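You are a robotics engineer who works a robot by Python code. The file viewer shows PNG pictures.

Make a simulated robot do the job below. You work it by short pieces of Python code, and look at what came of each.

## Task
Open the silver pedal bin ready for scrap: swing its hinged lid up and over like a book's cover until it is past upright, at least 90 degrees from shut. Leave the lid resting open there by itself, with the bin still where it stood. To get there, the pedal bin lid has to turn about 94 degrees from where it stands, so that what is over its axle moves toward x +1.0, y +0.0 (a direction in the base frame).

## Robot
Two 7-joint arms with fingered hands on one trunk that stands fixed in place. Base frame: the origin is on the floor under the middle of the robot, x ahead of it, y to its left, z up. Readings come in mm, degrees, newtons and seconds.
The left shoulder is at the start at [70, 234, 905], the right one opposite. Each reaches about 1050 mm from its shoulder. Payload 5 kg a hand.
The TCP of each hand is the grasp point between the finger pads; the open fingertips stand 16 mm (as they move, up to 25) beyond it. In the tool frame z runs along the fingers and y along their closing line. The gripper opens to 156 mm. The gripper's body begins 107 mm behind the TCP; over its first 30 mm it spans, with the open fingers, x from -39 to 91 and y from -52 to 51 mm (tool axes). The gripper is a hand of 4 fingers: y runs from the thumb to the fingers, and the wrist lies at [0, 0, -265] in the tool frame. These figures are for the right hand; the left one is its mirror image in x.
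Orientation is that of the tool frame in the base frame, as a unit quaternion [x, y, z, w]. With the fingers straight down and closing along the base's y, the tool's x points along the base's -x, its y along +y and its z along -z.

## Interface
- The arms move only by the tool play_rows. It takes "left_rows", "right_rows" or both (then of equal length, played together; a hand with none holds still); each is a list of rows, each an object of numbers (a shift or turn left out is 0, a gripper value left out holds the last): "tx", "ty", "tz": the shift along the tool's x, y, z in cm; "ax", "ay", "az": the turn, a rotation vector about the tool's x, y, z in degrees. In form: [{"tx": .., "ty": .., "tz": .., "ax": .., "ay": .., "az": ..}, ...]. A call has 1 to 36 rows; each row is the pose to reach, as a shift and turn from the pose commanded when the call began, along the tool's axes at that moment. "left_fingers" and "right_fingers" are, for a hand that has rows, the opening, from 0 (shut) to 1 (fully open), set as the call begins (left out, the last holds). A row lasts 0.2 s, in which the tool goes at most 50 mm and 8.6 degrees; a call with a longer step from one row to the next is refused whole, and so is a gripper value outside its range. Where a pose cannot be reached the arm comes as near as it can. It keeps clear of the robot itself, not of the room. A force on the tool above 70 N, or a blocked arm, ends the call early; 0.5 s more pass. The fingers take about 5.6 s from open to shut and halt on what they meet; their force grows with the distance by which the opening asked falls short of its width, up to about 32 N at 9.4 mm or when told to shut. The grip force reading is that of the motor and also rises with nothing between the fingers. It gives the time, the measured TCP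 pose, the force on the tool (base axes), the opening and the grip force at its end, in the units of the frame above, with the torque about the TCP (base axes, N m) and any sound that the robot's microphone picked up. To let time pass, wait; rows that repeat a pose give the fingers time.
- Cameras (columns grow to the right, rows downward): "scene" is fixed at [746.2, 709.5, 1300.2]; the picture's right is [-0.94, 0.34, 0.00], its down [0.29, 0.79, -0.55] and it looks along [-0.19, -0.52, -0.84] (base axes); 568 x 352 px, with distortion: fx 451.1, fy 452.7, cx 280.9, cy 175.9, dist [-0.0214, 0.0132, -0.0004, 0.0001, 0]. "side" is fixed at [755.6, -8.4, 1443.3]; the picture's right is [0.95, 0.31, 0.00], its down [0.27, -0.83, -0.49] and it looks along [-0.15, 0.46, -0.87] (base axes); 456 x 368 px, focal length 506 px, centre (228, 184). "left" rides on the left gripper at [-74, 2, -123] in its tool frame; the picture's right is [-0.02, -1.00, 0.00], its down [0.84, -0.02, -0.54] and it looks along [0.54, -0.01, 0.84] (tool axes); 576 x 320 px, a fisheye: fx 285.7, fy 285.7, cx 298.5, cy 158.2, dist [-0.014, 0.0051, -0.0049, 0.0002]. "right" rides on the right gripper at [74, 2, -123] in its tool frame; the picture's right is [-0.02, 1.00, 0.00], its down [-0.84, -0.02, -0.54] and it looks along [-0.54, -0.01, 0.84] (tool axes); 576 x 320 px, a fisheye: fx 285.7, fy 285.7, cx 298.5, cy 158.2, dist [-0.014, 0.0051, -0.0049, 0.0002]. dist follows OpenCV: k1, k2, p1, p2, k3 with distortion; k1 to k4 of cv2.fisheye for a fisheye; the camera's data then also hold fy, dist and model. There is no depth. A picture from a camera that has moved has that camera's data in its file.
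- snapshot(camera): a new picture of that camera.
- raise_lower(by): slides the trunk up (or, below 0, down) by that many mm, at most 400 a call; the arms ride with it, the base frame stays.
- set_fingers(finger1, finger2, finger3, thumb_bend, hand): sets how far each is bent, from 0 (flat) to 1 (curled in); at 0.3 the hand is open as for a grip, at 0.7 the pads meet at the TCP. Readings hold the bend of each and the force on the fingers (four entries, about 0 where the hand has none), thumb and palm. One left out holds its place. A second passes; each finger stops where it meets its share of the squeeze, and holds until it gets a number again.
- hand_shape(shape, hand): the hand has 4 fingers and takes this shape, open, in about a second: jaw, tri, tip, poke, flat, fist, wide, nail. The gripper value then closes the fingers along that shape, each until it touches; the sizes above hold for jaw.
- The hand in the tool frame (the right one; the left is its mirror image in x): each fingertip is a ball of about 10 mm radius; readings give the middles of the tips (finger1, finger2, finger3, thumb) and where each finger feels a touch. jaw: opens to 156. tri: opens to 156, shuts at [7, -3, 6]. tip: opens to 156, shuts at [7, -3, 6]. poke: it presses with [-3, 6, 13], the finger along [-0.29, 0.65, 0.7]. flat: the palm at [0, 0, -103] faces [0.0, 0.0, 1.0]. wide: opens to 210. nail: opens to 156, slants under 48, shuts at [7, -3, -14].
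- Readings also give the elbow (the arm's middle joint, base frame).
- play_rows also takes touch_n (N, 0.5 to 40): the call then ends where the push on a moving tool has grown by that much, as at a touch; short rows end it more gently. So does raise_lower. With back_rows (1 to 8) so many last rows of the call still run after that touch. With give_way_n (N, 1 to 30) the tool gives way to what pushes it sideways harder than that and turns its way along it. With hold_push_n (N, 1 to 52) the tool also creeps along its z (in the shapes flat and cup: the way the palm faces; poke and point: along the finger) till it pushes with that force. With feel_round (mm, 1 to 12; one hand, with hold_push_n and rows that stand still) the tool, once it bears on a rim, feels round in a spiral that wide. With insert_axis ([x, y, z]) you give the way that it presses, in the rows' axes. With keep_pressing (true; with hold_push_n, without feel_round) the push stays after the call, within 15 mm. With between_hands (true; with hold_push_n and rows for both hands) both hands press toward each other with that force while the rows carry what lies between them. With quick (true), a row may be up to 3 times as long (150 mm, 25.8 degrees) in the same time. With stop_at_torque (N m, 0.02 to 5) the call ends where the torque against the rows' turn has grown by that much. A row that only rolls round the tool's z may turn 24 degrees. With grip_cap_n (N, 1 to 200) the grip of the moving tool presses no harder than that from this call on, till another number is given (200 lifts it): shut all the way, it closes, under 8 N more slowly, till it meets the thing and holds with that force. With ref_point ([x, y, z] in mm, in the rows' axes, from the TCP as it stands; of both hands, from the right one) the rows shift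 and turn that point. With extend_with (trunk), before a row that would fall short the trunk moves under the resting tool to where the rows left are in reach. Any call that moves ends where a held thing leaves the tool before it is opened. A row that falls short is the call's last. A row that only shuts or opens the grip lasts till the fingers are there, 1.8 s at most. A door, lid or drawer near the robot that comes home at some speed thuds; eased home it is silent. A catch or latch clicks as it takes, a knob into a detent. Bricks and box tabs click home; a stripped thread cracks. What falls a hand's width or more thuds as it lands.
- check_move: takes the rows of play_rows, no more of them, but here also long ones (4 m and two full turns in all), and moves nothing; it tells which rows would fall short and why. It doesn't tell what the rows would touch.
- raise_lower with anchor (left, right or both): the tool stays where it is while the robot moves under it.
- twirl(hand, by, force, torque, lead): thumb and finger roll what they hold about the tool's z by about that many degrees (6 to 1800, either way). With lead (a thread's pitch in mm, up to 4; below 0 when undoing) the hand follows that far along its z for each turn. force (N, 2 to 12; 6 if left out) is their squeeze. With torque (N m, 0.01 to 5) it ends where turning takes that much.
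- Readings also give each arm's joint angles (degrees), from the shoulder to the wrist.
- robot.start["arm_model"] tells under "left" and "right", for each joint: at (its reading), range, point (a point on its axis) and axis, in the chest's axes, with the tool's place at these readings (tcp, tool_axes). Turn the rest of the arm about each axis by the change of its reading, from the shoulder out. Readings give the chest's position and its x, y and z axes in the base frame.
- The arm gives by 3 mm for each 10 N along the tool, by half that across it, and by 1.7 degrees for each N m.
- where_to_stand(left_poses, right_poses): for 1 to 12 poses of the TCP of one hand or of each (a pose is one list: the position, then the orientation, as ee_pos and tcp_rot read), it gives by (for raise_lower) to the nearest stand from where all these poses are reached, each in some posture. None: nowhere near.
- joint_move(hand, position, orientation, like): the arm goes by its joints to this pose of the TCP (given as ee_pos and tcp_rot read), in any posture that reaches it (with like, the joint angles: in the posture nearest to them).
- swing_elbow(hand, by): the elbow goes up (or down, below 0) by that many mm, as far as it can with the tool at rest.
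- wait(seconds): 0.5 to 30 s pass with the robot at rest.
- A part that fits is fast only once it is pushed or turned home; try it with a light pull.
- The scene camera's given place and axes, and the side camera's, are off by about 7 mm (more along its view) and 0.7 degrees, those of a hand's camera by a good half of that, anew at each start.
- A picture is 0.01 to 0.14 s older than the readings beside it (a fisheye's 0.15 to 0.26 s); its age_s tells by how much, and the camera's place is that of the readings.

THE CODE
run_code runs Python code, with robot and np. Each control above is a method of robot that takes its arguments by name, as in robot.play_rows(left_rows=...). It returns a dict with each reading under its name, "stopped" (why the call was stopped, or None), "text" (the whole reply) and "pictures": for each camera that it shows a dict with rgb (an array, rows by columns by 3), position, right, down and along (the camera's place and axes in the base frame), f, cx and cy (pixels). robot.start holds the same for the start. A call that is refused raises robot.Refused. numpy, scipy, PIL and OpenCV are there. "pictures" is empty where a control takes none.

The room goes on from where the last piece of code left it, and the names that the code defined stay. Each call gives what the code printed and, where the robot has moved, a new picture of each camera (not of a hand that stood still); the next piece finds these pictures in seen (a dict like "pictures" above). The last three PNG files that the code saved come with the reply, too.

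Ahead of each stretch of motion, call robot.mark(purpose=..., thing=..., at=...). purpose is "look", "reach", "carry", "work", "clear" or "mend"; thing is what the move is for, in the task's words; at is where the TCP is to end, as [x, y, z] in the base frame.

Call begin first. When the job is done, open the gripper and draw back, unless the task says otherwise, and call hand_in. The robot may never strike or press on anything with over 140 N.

Request:
begin()

```text
The code runs in /workdir/runs/start0.
time_s: 0.0
left_ee_pos: [331.4, 418.9, 834.5]
left_tcp_rot: [0.0, 1.0, -0.001, 0.0]
left_ft_force: [-0.4, 0.4, 0.8]
left_wrist_torque: [-0.01, 0.02, 0.01]
left_width: 155.7
left_finger_force: 0.1
left_shape: jaw
left_bend: [0.3, 0.3, 0.3, 0.3]
left_finger forces: [0.0, 0.0, 0.0, 0.2, 0.1, 0.0]
left_fingertips: [[-22.1, 88.2, 5.4], [22.4, 87.9, 6.2], [22.2, -88.0, 6.8], [-22.4, -88.3, 5.7]]
left_joint angles: [48.0, 135.0, -35.3, 125.9, -54.7, 89.5, -85.2]
left_elbow: [-83.8, 499.4, 1080.0]
right_ee_pos: [616.4, -25.5, 741.0]
right_tcp_rot: [0.0, 1.0, 0.001, 0.0]
right_ft_force: [-0.5, 0.3, 0.7]
right_wrist_torque: [0.01, 0.02, -0.02]
right_width: 155.6
right_finger_force: 0.0
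right_shape: jaw
right_bend: [0.3, 0.3, 0.3, 0.3]
right_finger forces: [0.0, 0.1, 0.1, 0.0, 0.0, 0.1]
right_fingertips: [[22.0, 86.7, 6.0], [-22.5, 87.0, 6.1], [-22.0, -86.8, 6.2], [22.8, -86.7, 6.0]]
right_joint angles: [74.4, 24.7, -60.0, 101.3, 79.6, -115.2, -19.5]
right_elbow: [393.6, -354.1, 830.3]
trunk travel left (down, up): [-291.0, 649.0]
chest position: [0.8, 0.3, 905.8]
chest axes: [[1.0, 0.0004, -0.0001], [-0.0004, 1.0, -0.0002], [0.0001, 0.0002, 1.0]]
at 0 s; pictures: scene, right, left, side
```

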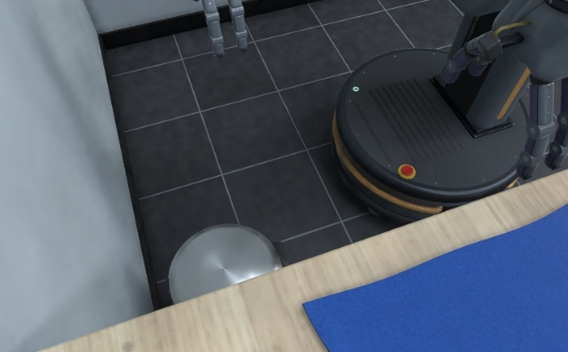

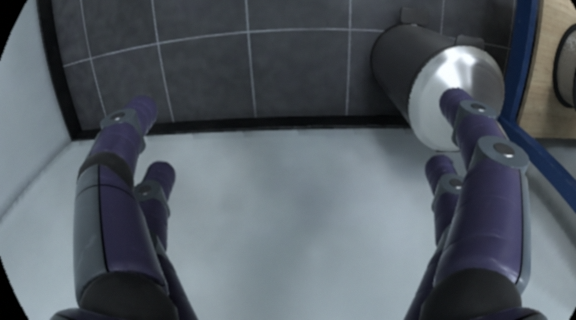

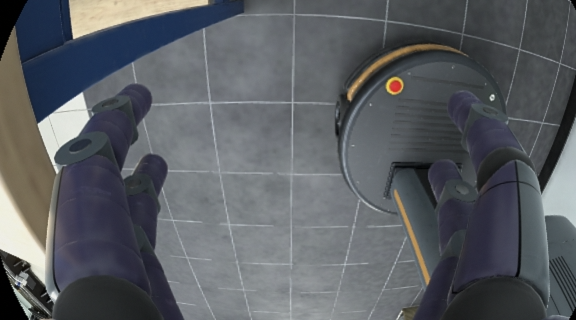

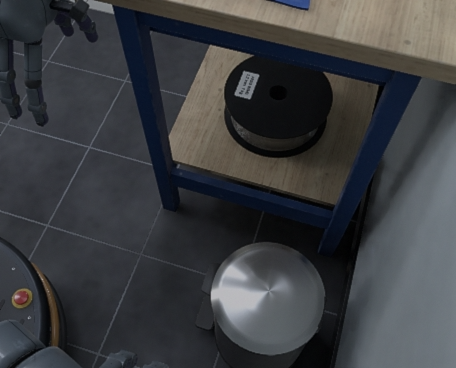

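```python
from PIL import Image
import cv2, json
S=robot.start
print(S.keys())
for k,p in S['pictures'].items():
    print(k,{a:b for a,b in p.items() if a!='rgb'})
print(S['arm_model'])
def crop(p,box,s,name,gain=1):
    im=Image.fromarray(np.clip(p['rgb'].astype(float)*gain,0,255).astype(np.uint8)).crop(box)
    im=im.resize((im.width*s,im.height*s),Image.BICUBIC); im.save(name)
P=S['pictures']
crop(P['side'],(170,220,370,368),6,'a.png',1.4)
crop(P['scene'],(140,200,320,330),6,'b.png',1.3)
crop(P['right'],(350,0,550,170),6,'c.png',1.3)
```

```text
dict_keys(['stopped', 'text', 'time_s', 'left_ee_pos', 'left_tcp_rot', 'left_ft_force', 'left_wrist_torque', 'left_width', 'left_finger_force', 'left_shape', 'left_bend', 'left_finger forces', 'left_fingertips', 'left_joint angles', 'left_elbow', 'right_ee_pos', 'right_tcp_rot', 'right_ft_force', 'right_wrist_torque', 'right_width', 'right_finger_force', 'right_shape', 'right_bend', 'right_finger forces', 'right_fingertips', 'right_joint angles', 'right_elbow', 'trunk travel left (down, up)', 'chest position', 'chest axes', 'pictures', 'arm_model'])
scene {'position': array([ 746.2,  709.5, 1300.2]), 'right': array([-0.9396,  0.3422,  0.    ]), 'down': array([ 0.286 ,  0.7852, -0.5492]), 'along': array([-0.1879, -0.516 , -0.8357]), 'f': 451.1, 'cx': 280.9, 'cy': 175.9, 'fy': 452.7, 'dist': array([-0.0214,  0.0132, -0.0004,  0.0001,  0.    ]), 'model': 'radial', 'age_s': 0.086}
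right {'position': array([542.4, -23.2, 865.4]), 'right': array([2.330e-02, 9.997e-01, 6.000e-04]), 'down': array([ 0.8385, -0.02  ,  0.5446]), 'along': array([ 0.5444, -0.0121, -0.8387]), 'f': 285.7, 'cx': 298.5, 'cy': 158.2, 'fy': 285.7, 'dist': array([-0.014 ,  0.0051, -0.0049,  0.0002]), 'model': 'fisheye', 'age_s': 0.224}
left {'position': array([405.3, 420.7, 956.7]), 'right': array([ 2.300e-02, -9.997e-01, -7.000e-04]), 'down': array([-0.8384, -0.0196,  0.5446]), 'along': array([-0.5445, -0.0119, -0.8387]), 'f': 285.7, 'cx': 298.5, 'cy': 158.2, 'fy': 285.7, 'dist': array([-0.014 ,  0.0051, -0.0049,  0.0002]), 'model': 'fisheye', 'age_s': 0.227}
side {'position': array([ 755.6,   -8.4, 1443.3]), 'right': array([0.9511, 0.3088, 0.    ]), 'down': array([ 0.2697, -0.8307, -0.487 ]), 'along': array([-0.1504,  0.4632, -0.8734]), 'f': 505.5, 'cx': 228.0, 'cy': 184.0, 'age_s': 0.099}
{'left': {'at': [47.99, 134.96, -35.34, 125.88, -54.7, 89.55, -85.18], 'range': [[-66.0, 170.0], [-23.0, 147.0], [-147.0, 147.0], [2.0, 144.0], [-164.0, 164.0], [-115.0, 115.0], [-172.0, 172.0]], 'point': [[69.9, 156.9, 0.1], [69.9, 233.5, 0.1], [14.5, 308.0, 50.0], [-86.7, 495.5, 177.2], [50.4, 510.9, 195.1], [331.1, 419.3, 192.9], [331.1, 419.3, 137.9]], 'axis': [[0.0, -1.0, -0.0002], [0.6692, -0.0001, 0.7431], [0.5251, -0.7075, -0.473], [0.0419, 0.5766, -0.816], [-0.9965, 0.0836, 0.0079], [0.0836, 0.9965, 0.0002], [0.0, -0.0002, 1.0]], 'slides': [False, False, False, False, False, False, False], 'tcp': [331.1, 419.3, -71.7], 'tool_axes': [[-1.0, -0.0004, 0.0], [-0.0004, 1.0, 0.0002], [0.0, 0.0002, -1.0]]}, 'right': {'at': [74.42, 24.73, -59.97, 101.32, 79.57, -115.17, -19.52], 'range': [[-66.0, 170.0], [-23.0, 147.0], [-147.0, 147.0], [2.0, 144.0], [-164.0, 164.0], [-115.0, 115.0], [-172.0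, 172.0]], 'point': [[69.9, -157.1, 0.1], [69.9, -233.7, 0.1], [162.1, -277.8, -25.7], [393.2, -354.9, -73.0], [465.4, -247.9, -20.9], [616.1, -25.4, 101.3], [616.1, -25.4, 46.3]], 'axis': [[0.0, -1.0, -0.0002], [-0.2686, 0.0001, -0.9633], [0.8749, -0.4183, -0.244], [0.0308, -0.4547, 0.8901], [0.3022, 0.8531, 0.4254], [0.9426, -0.334, 0.0002], [0.0002, 0.0, -1.0]], 'slides': [False, False, False, False, False, False, False], 'tcp': [616.2, -25.4, -163.3], 'tool_axes': [[-1.0, -0.0001, -0.0002], [-0.0001, 1.0, 0.0], [0.0002, 0.0, -1.0]]}}
at 0 s; pictures: a.png, b.png, c.png
```

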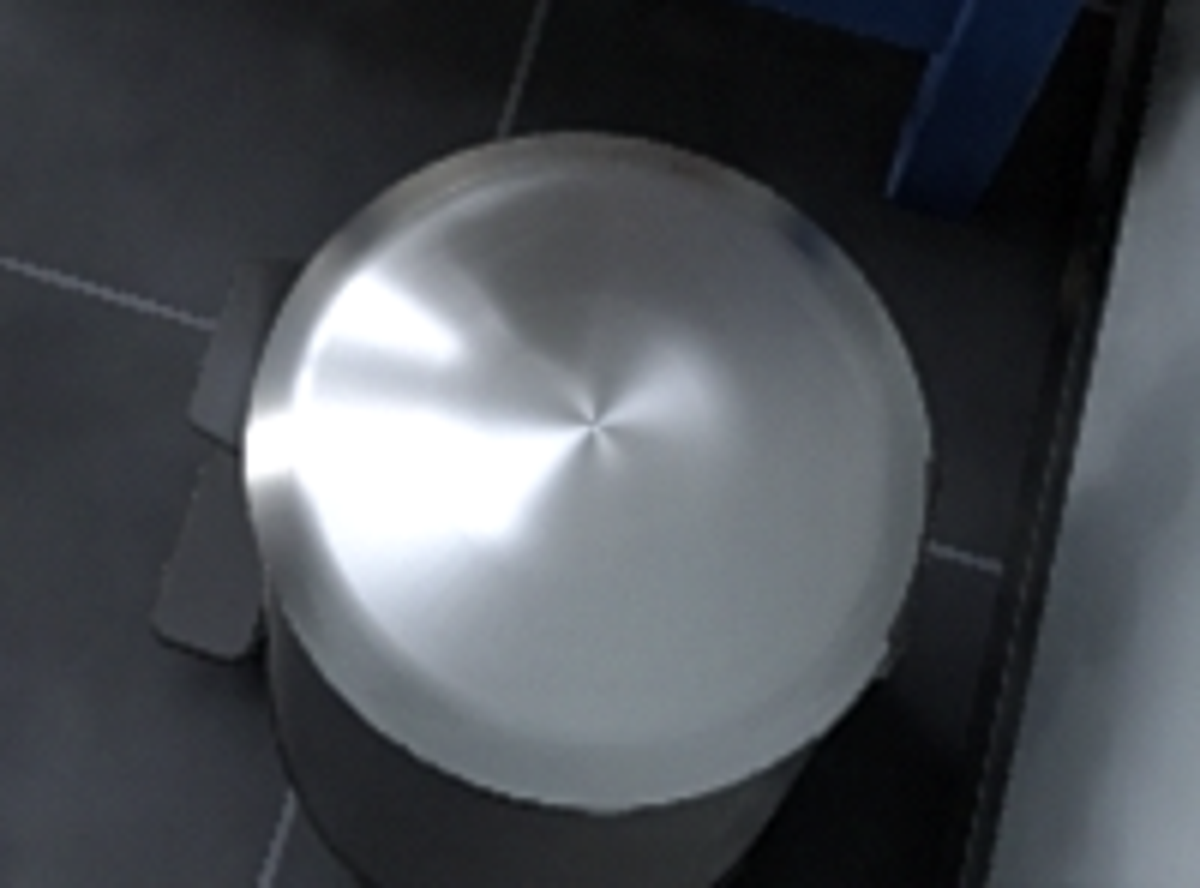

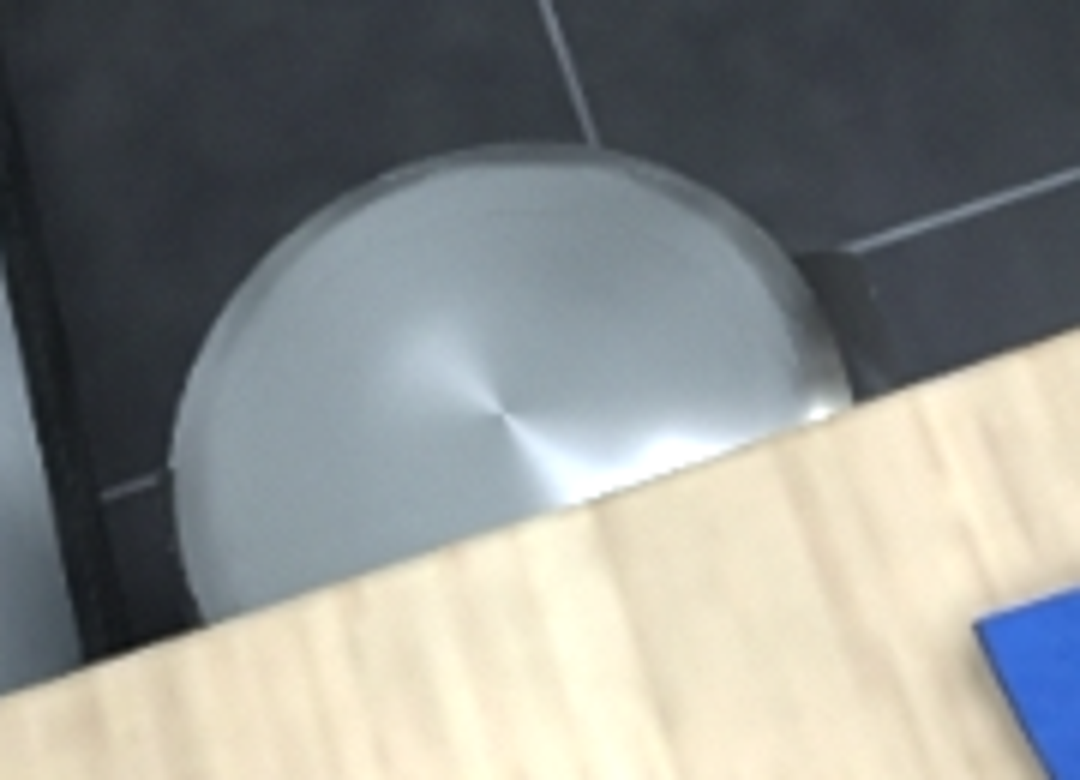

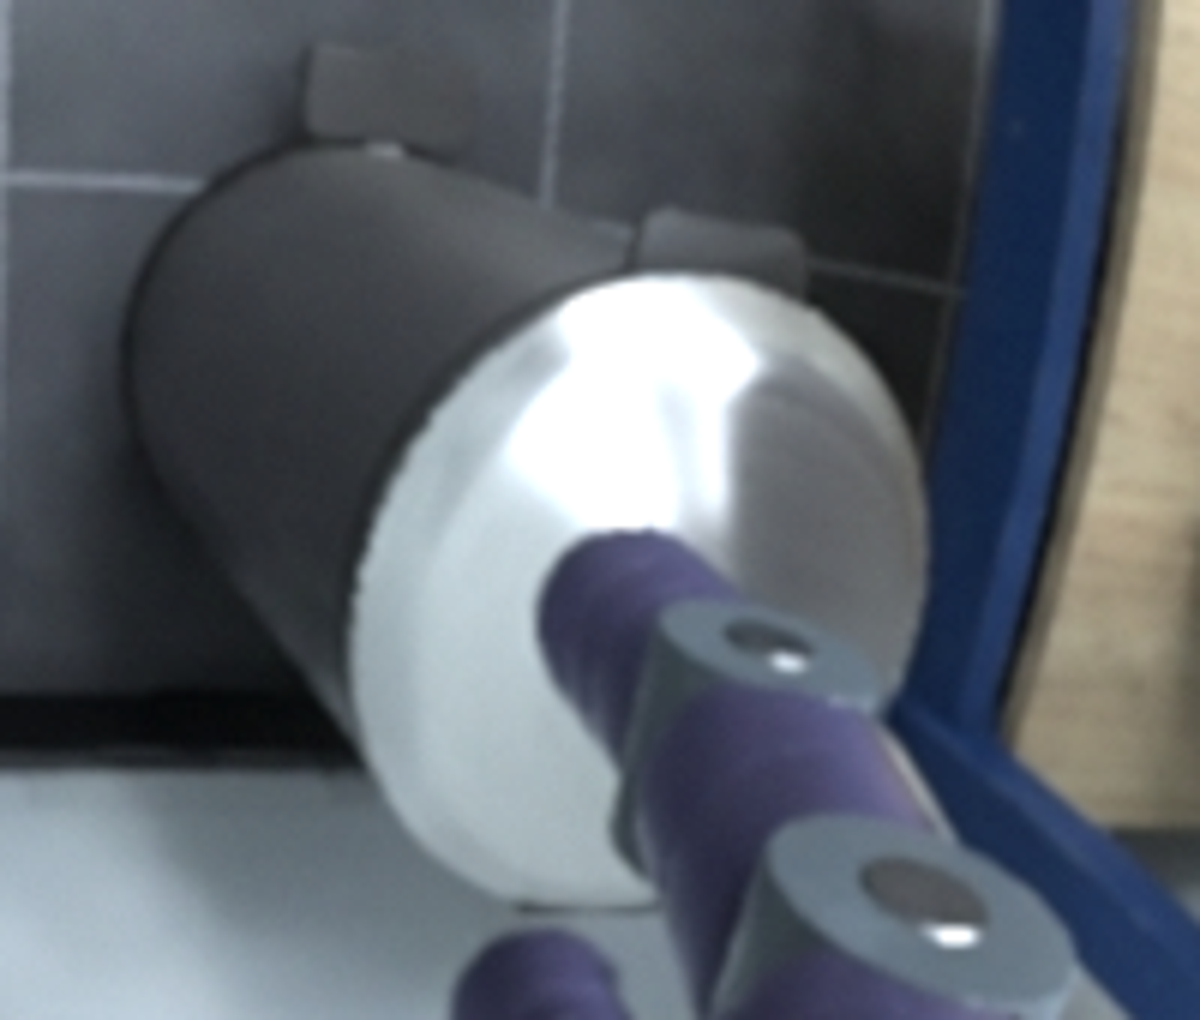

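```python
def ray(p,u,v):
    K=np.array([[p['f'],0,p['cx']],[0,p.get('fy',p['f']),p['cy']],[0,0,1.]])
    pt=np.array([[[u,v]]],float)
    if p.get('model')=='fisheye': x,y=cv2.fisheye.undistortPoints(pt,K,np.array(p['dist'],float))[0,0]
    elif 'dist' in p: x,y=cv2.undistortPoints(pt,K,np.array(p['dist'],float))[0,0]
    else: x,y=(u-p['cx'])/p['f'],(v-p['cy'])/p['f']
    d=x*p['right']+y*p['down']+p['along']; return np.array(p['position']),d/np.linalg.norm(d)
def proj(p,X):
    X=np.atleast_2d(np.array(X,float))-p['position']
    C=np.stack([X@p['right'],X@p['down'],X@p['along']],1)
    K=np.array([[p['f'],0,p['cx']],[0,p.get('fy',p['f']),p['cy']],[0,0,1.]])
    if p.get('model')=='fisheye':
        r=np.hypot(C[:,0],C[:,1]);th=np.arctan2(r,C[:,2]);k=p['dist']
        td=th*(1+k[0]*th**2+k[1]*th**4+k[2]*th**6+k[3]*th**8)
        return np.stack([K[0,0]*td*C[:,0]/r+K[0,2],K[1,1]*td*C[:,1]/r+K[1,2]],1)
    return cv2.projectPoints(C,np.zeros(3),np.zeros(3),K,np.array(p.get('dist',np.zeros(5)),float))[0][:,0]
def tri(*rs):
    A=np.zeros((3,3));b=np.zeros(3)
    for o,d in rs:
        M=np.eye(3)-np.outer(d,d);A+=M;b+=M@o
    X=np.linalg.solve(A,b)
    return X,[round(float(np.linalg.norm(np.cross(X-o,d))),1) for o,d in rs]
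def onz(r,z):
    o,d=r;return o+d*(z-o[2])/d[2]
def avg(cam,n=8):
    ps=[robot.snapshot(camera=cam)['pictures'][cam] for i in range(n)]
    p=dict(ps[-1]);p['rgb']=np.mean([q['rgb'].astype(float) for q in ps],0);return p
np.set_printoptions(precision=1,suppress=True)
A0={c:avg(c) for c in ['side','scene','right','left']}
def c2(box,s,x,y): return (box[0]+(x+.5)/s-.5, box[1]+(y+.5)/s-.5)
sd=lambda x,y: ray(A0['side'],*c2((170,220),6,x,y))
sc=lambda x,y: ray(A0['scene'],*c2((140,200),6,x,y))
rt=lambda x,y: ray(A0['right'],*c2((350,0),6,x,y))
print('apex',tri(sd(594,426),sc(503,413)))
print('tab -y corner',tri(sd(187,418),sc(860,253),rt(652,208)))
print('tab +y corner',tri(sd(243,260),rt(802,233)))
print('pedal',tri(sd(150,630),rt(312,43)))
print('hinge',tri(sd(888,678),rt(517,908)))
print('wall base',onz(sd(1000,570),0),onz(sc(100,497),0))
crop(A0['side'],(185,240,245,340),10,'a.png',2.2)
crop(A0['scene'],(250,225,310,285),14,'b.png',2.2)
crop(A0['right'],(435,20,505,70),14,'c.png',1.8)
```

```text
apex (array([737.1, 328. , 393.6]), [0.0, 0.0])
tab -y corner (array([592.7, 294.2, 348.2]), [4.6, 3.0, 5.4])
tab +y corner (array([593.4, 365.2, 336.3]), [4.0, 4.0])
pedal (array([563. , 288. ,  11.8]), [5.3, 5.3])
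hinge (array([860.5, 283.4, 355.6]), [1.2, 1.2])
wall base [933.2 446.2   0. ] [934.8 136.4   0. ]
at 0 s; pictures: a.png, b.png, c.png
```

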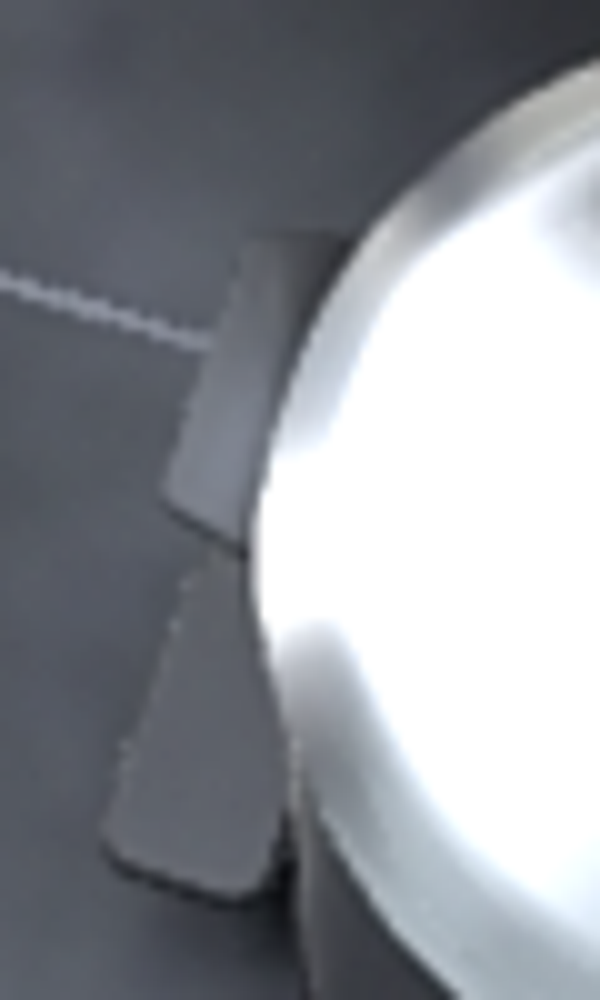

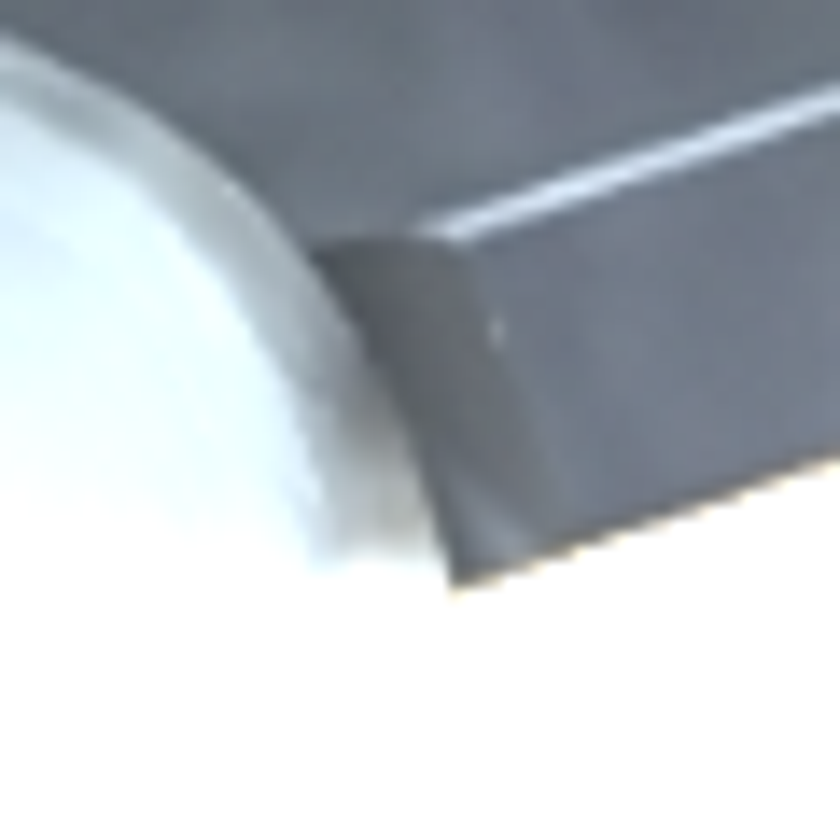

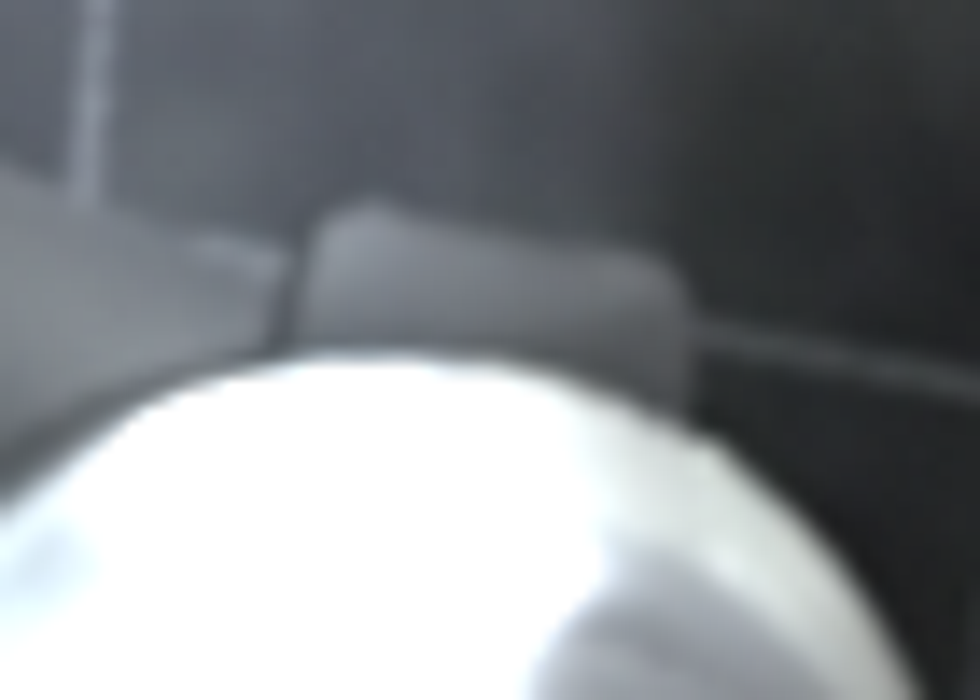

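```python
from scipy.optimize import least_squares
from scipy.spatial.transform import Rotation as Rot
sdp=[(245,450),(262,375),(310,268),(400,183),(500,138),(600,131),(700,155),(800,210),(880,295),(925,410),(920,560),(820,738),(720,792),(610,813),(500,795),(400,742),(320,665),(268,565)]
scp=[(170,470),(195,365),(250,275),(330,205),(420,162),(520,142),(620,152),(720,195),(790,255),(835,335),(850,395),(200,610)]
rtp=[(680,271),(600,282),(520,325),(440,400),(380,510),(352,630),(362,750),(420,850),(500,900),(760,283),(850,345),(905,430),(928,540),(915,660)]
def res(q):
    out=[]
    for f,pts in((sd,sdp),(sc,scp),(rt,rtp)):
        for x,y in pts:
            X=onz(f(x,y),q[2]);out.append(np.hypot(X[0]-q[0],X[1]-q[1])-q[3])
    return out
r=least_squares(res,[735,328,360,125]);print(r.x,r.fun)
for f,pts in((sd,sdp),(sc,scp),(rt,rtp)):
  for z in (345,360,375):
    X=np.array([onz(f(x,y),z) for x,y in pts]);q=least_squares(lambda q:np.hypot(X[:,0]-q[0],X[:,1]-q[1])-q[2],[735,328,125]);print(z,q.x,np.abs(q.fun).max().round(1))
for c in ['side','scene','left']:
    h,w=A0[c]['rgb'].shape[:2];crop(A0[c],(0,0,w,h),3,c+'.png',1.5)
```

```text
[739.  326.8 350.1 126.9] [-0.3 -1.4  1.5  3.6  6.1  5.9  4.5  3.9  3.1 -0.1 -4.  -3.  -4.5 -4.5
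 -5.2 -6.  -5.  -4.  -2.4 -1.2 -0.1  0.4  0.9  2.2  2.5  2.6  3.1  1.6
  0.3 -5.9 -1.3  1.3  2.   3.6  3.7  5.   6.8  6.7  4.5 -3.  -6.6 -7.6
 -6.9 -2.7]
345 [738.  333.7 127. ] 2.6
360 [738.2 329.  125.2] 2.5
375 [738.4 324.4 123.5] 2.5
345 [736.1 321.5 126.1] 1.1
360 [736.3 327.6 124.1] 1.1
375 [736.4 333.7 122.2] 1.1
345 [744.  324.6 128.4] 2.4
360 [738.2 314.6 124.7] 2.3
375 [732.4 304.6 121. ] 2.2
at 0 s; pictures: side.png, scene.png, left.png
```

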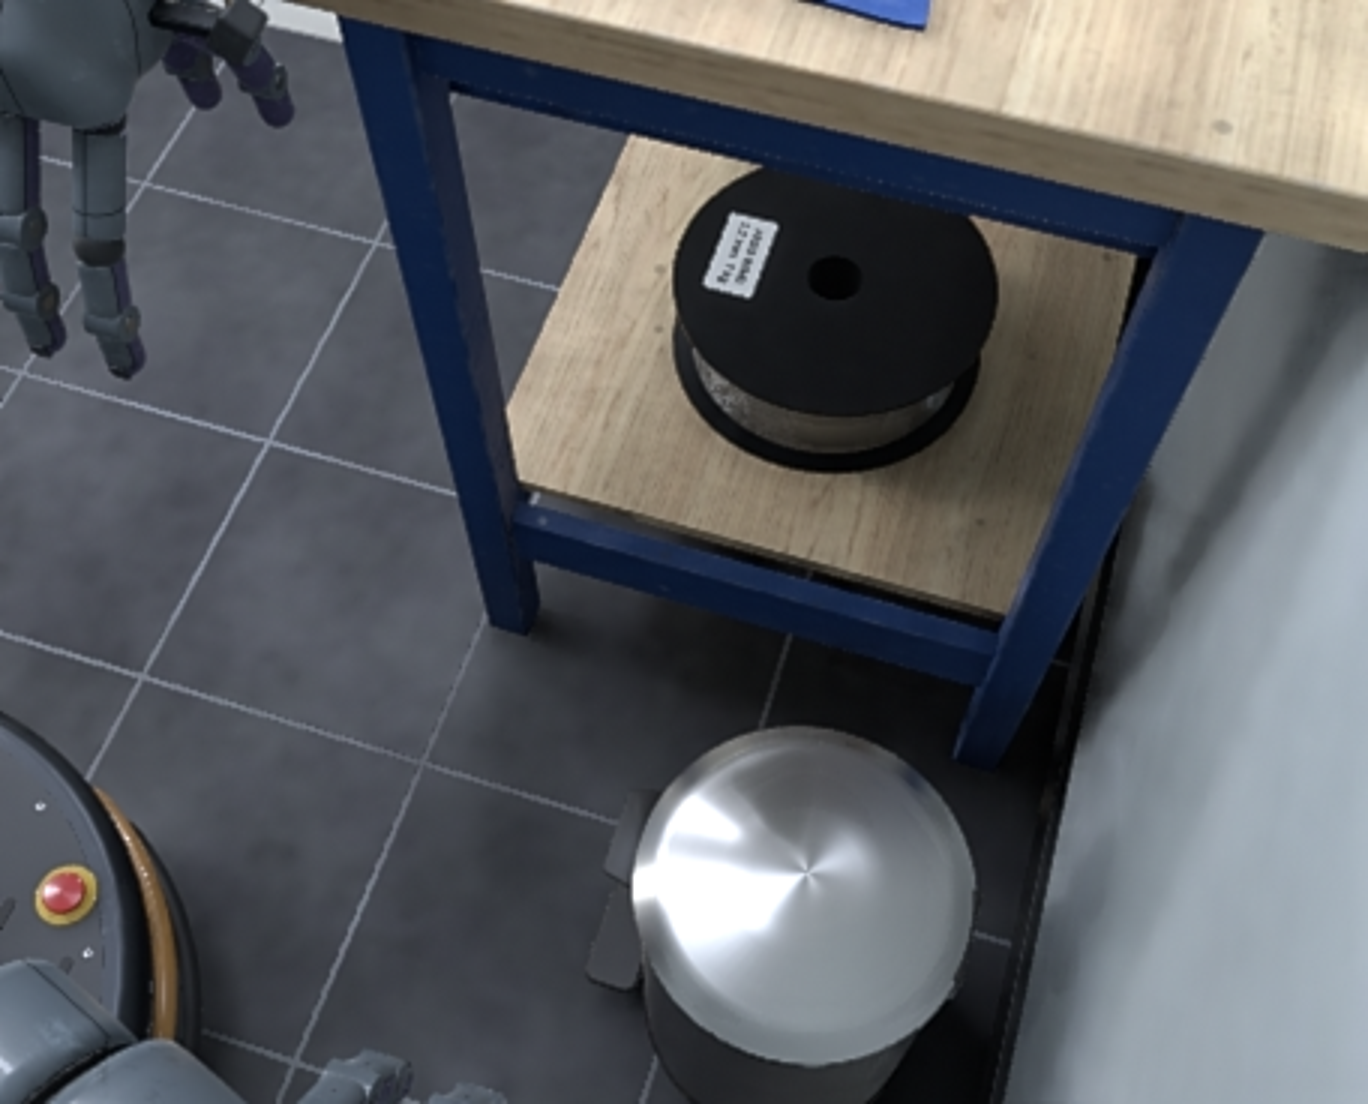

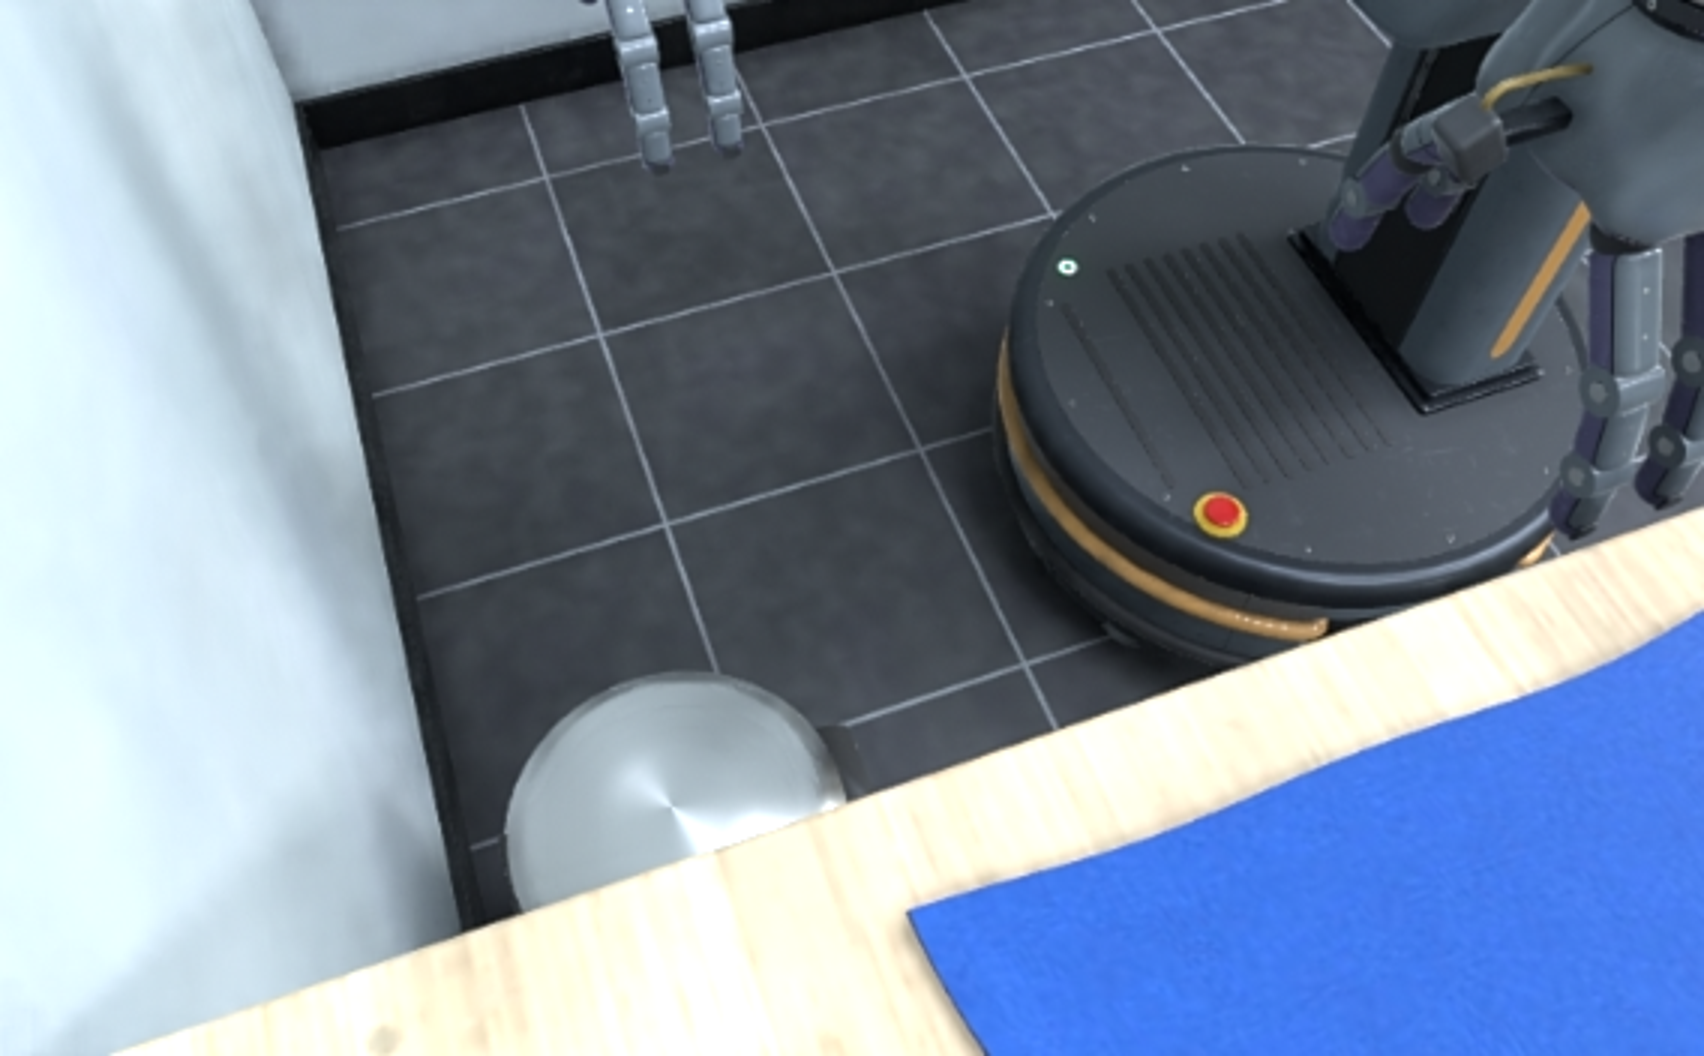

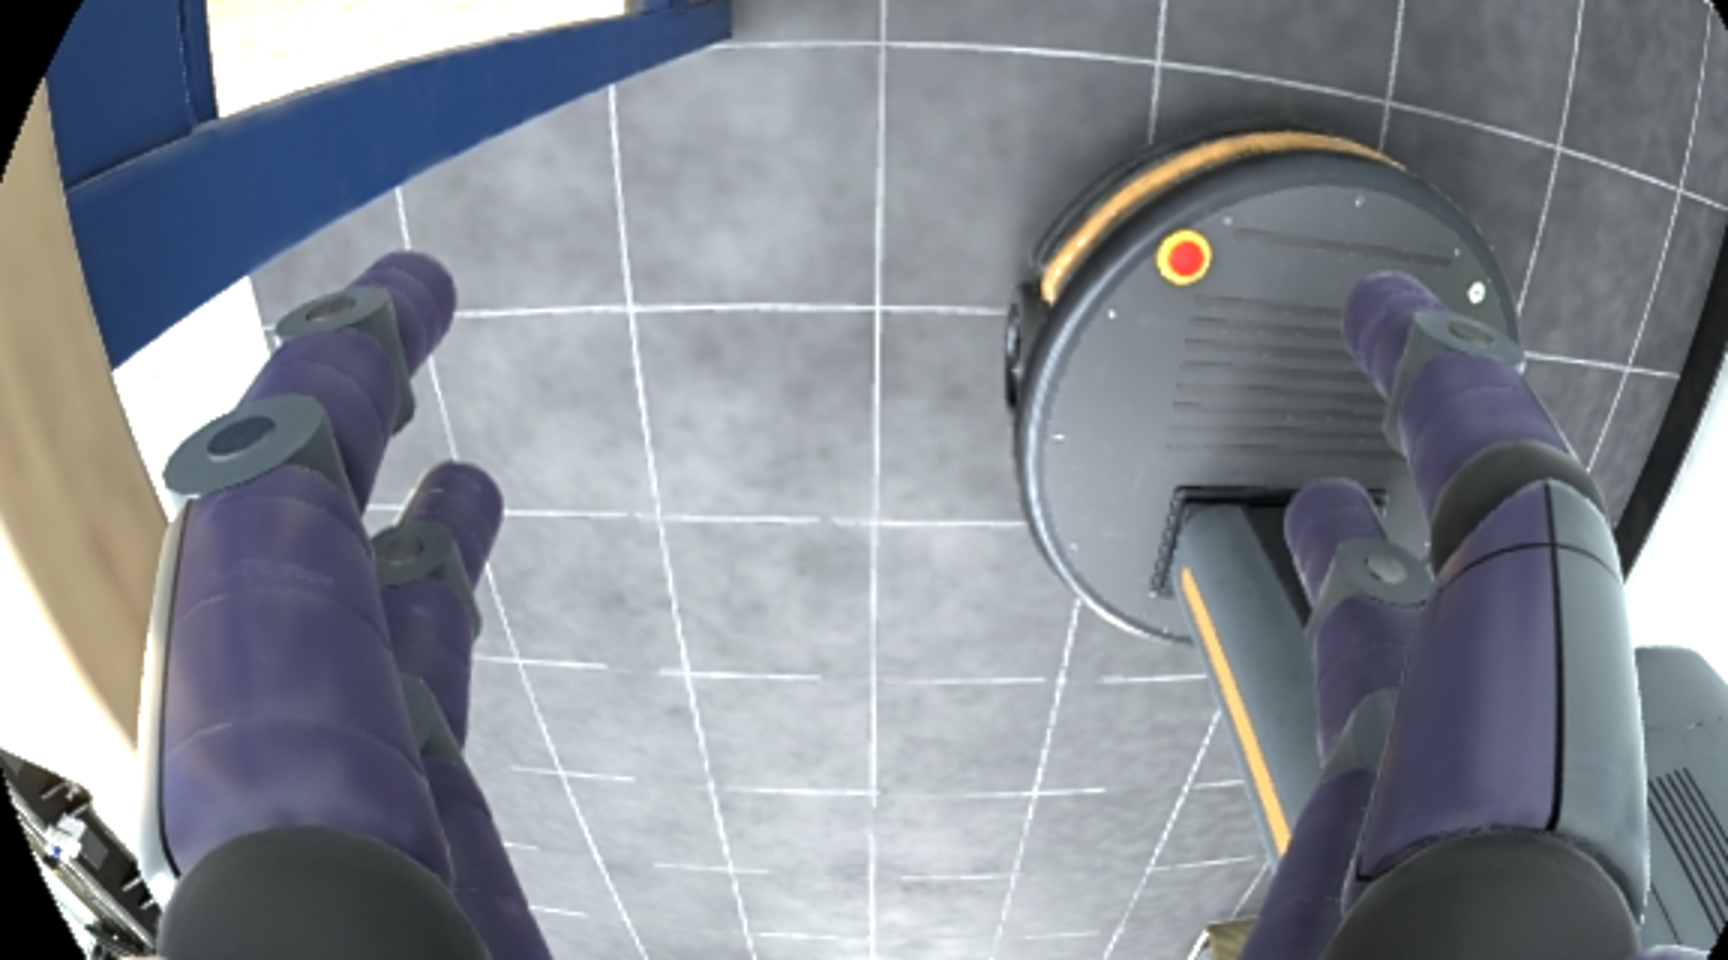

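```python
G={'side':[(146,183),(381,243),(269,441),(143,678),(423,764),(298,1061),(25,371)],
'scene':[(547,177),(763,125),(966,77),(1159,30),(601,335),(835,272),(1054,215),(667,524),(921,450),(1025,665)],
'left':[(883,42),(1158,64),(1388,103),(1559,148),(1680,190),(631,307),(878,307),(660,517),(876,521),(1630,367)]}
for c in G:
    print(c,[onz(ray(A0[c],*c2((0,0),3,*p)),0)[:2].round().tolist() for p in G[c]])
crop(A0['right'],(0,0,576,320),3,'right.png',1.5)
```

```text
side [[-305.0, 1055.0], [17.0, 1057.0], [12.0, 750.0], [16.0, 441.0], [331.0, 443.0], [334.0, 139.0], [-301.0, 750.0]]
scene [[642.0, -782.0], [327.0, -780.0], [13.0, -778.0], [-307.0, -779.0], [643.0, -474.0], [327.0, -475.0], [12.0, -473.0], [643.0, -169.0], [329.0, -167.0], [330.0, 138.0]]
left [[339.0, 434.0], [336.0, 129.0], [338.0, -177.0], [338.0, -485.0], [339.0, -791.0], [24.0, 740.0], [24.0, 435.0], [-293.0, 740.0], [-291.0, 434.0], [26.0, -797.0]]
at 0 s; pictures: right.png
```

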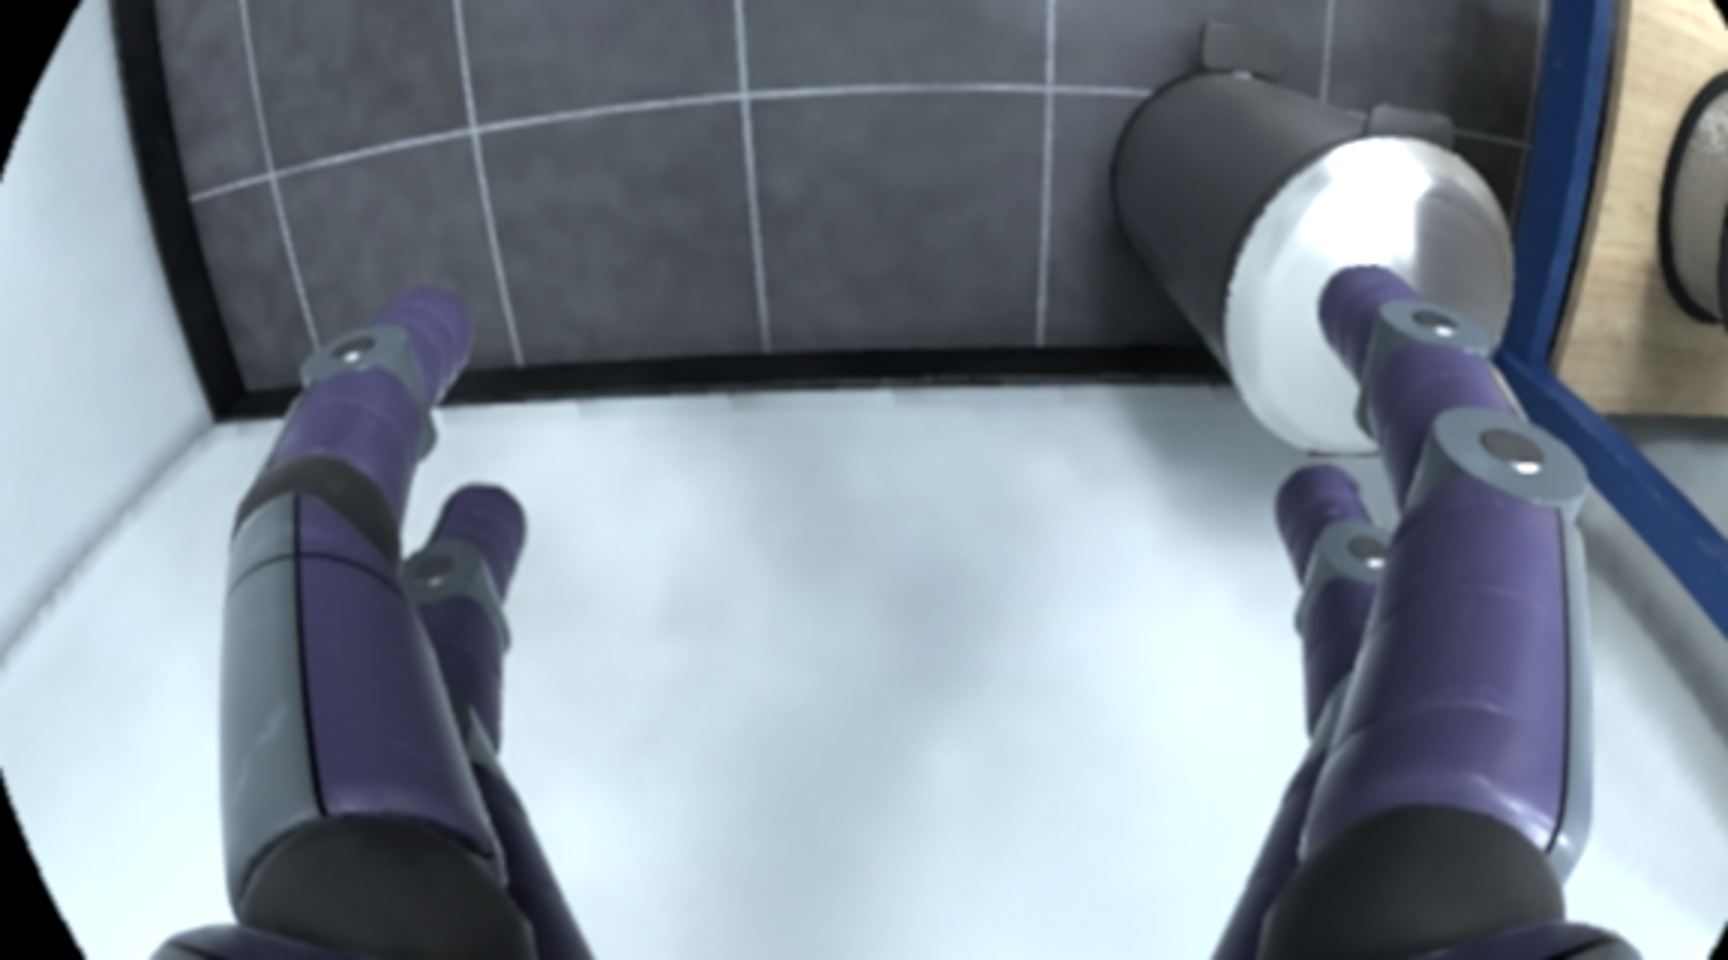

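```python
G['right']=[(273,176),(474,131),(744,96),(1049,89)]
print([onz(ray(A0['right'],*c2((0,0),3,*p)),0)[:2].round().tolist() for p in G['right']])
cams=['side','scene','left','right']
def adj(p,d):
    q=dict(p);R=Rot.from_rotvec(np.radians(d[3:6])).as_matrix()
    q['position']=p['position']+d[:3]
    for k in('right','down','along'):q[k]=R@p[k]
    return q
idx={c:[np.round((onz(ray(A0[c],*c2((0,0),3,*p)),0)[:2]-[18,135])/[315,306]) for p in G[c]] for c in cams}
W={'side':[((1011,943),1)],'scene':[((471,849),0),((418,599),-1),((373,397),-2),((338,230),-3)],'right':[((1040,346),0),((767,352),-1),((521,366),-2)]}
def Rm(q): return Rot.from_quat(q).as_matrix()
def resid(x):
    g=x[24:28];xw=x[28];lid=x[29:33];az=x[33];out=[]
    C={c:adj(A0[c],x[6*i:6*i+6]) for i,c in enumerate(cams)}
    for i,c in enumerate(cams):
        X=np.array([[g[0]+g[2]*a,g[1]+g[3]*b,0] for a,b in idx[c]])
        out+=list(((proj(C[c],X)-np.array([c2((0,0),3,*p) for p in G[c]]))/0.35).ravel())
        for p,b in W.get(c,[]):
            out+=list((proj(C[c],[xw,g[1]+g[3]*b,0])[0]-c2((0,0),3,*p))/0.7)
        s=1 if i<2 else .55
        out+=list(x[6*i:6*i+3]/(5*s))+list(x[6*i+3:6*i+6]/(.45*s))
    for c,b,pts in(('side',(170,220),sdp),('scene',(140,200),scp),('right',(350,0),rtp)):
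        for p in pts:
            X=onz(ray(C[c],*c2(b,6,*p)),lid[2]);out.append((np.hypot(*(X[:2]-lid[:2]))-lid[3])/2.5)
    out+=list((proj(C['side'],[lid[0],lid[1],az])[0]-c2((170,220),6,594,426))/.4)
    out+=list((proj(C['scene'],[lid[0],lid[1],az])[0]-c2((140,200),6,503,413))/.4)
    return np.array(out)
x0=np.r_[np.zeros(24),18,135,315,306,934,738,327,355,125,393]
r=least_squares(resid,x0);X=r.x
np.set_printoptions(precision=2)
print(X[:24].reshape(4,6),X[24:],np.sqrt(np.mean(r.fun**2)));print(np.sqrt(np.diag(np.linalg.inv(r.jac.T@r.jac)))[24:])
D={c:X[6*i:6*i+6] for i,c in enumerate(cams)}
C={c:adj(A0[c],D[c]) for c in cams}
np.set_printoptions(precision=1)
sd=lambda x,y: ray(C['side'],*c2((170,220),6,x,y))
sc=lambda x,y: ray(C['scene'],*c2((140,200),6,x,y))
rt=lambda x,y: ray(C['right'],*c2((350,0),6,x,y))
f3=lambda c,x,y: ray(C[c],*c2((0,0),3,x,y))
print('tab -y corner',tri(sd(187,418),sc(860,253),rt(660,208)))
print('tab +y corner',tri(sd(240,262),rt(798,230)))
print('pedal',tri(sd(150,630),rt(312,43)))
print('hinge',tri(sd(888,678),rt(517,908)))
print('mat corner',tri(f3('side',924,28),f3('scene',908,912)))
print('leg foot',onz(f3('side',490,627),0),onz(f3('side',530,635),0),onz(f3('side',955,760),0))
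for z in (880,900,920):print('bench edge',onz(f3('scene',115,1052),z),onz(f3('scene',1700,510),z),onz(f3('side',1360,195),z),onz(f3('side',520,0),z))
print('wall',tri(f3('scene',297,102),f3('right',215,422)))
```

```text
[[652.0, -784.0], [651.0, -481.0], [649.0, -177.0], [649.0, 127.0]]
[[ 0.55 -3.55  0.93 -0.23 -0.13 -0.24]
 [ 1.1  -6.88 -1.74 -0.01 -0.17  0.22]
 [-1.2  -0.65 -1.05  0.13 -0.05 -0.06]
 [ 0.7   3.8   3.15 -0.04 -0.1  -0.13]] [ 23.51 130.78 314.32 305.36 940.36 742.12 321.21 357.91 125.3  391.89] 0.6428095952463737
[3.02 2.23 0.74 0.63 2.75 2.26 2.16 2.   0.57 2.62]
tab -y corner (array([597.3, 290.5, 357.7]), [1.6, 0.5, 1.2])
tab +y corner (array([596.6, 353.2, 353.7]), [0.0, 0.0])
pedal (array([568.5, 277.6,  40.8]), [0.0, 0.0])
hinge (array([861.1, 277.4, 365.3]), [4.2, 4.2])
mat corner (array([688.8, 592.7, 907. ]), [0.1, 0.1])
leg foot [345.3 599.1   0. ] [388.9 603.3   0. ] [847.7 603.    0. ]
bench edge [922.  544.8 880. ] [351.  545.4 880. ] [915.1 575.9 880. ] [475.9 577.9 880. ]
bench edge [913.7 552.3 900. ] [369.9 552.9 900. ] [909.5 555.  900. ] [485.8 557.  900. ]
bench edge [905.3 559.9 920. ] [388.9 560.4 920. ] [903.8 534.2 920. ] [495.7 536.1 920. ]
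wall (array([ 946.7, -955.8,   80.6]), [1.0, 1.0])
at 0 s; pictures: none, as the robot has not moved
```

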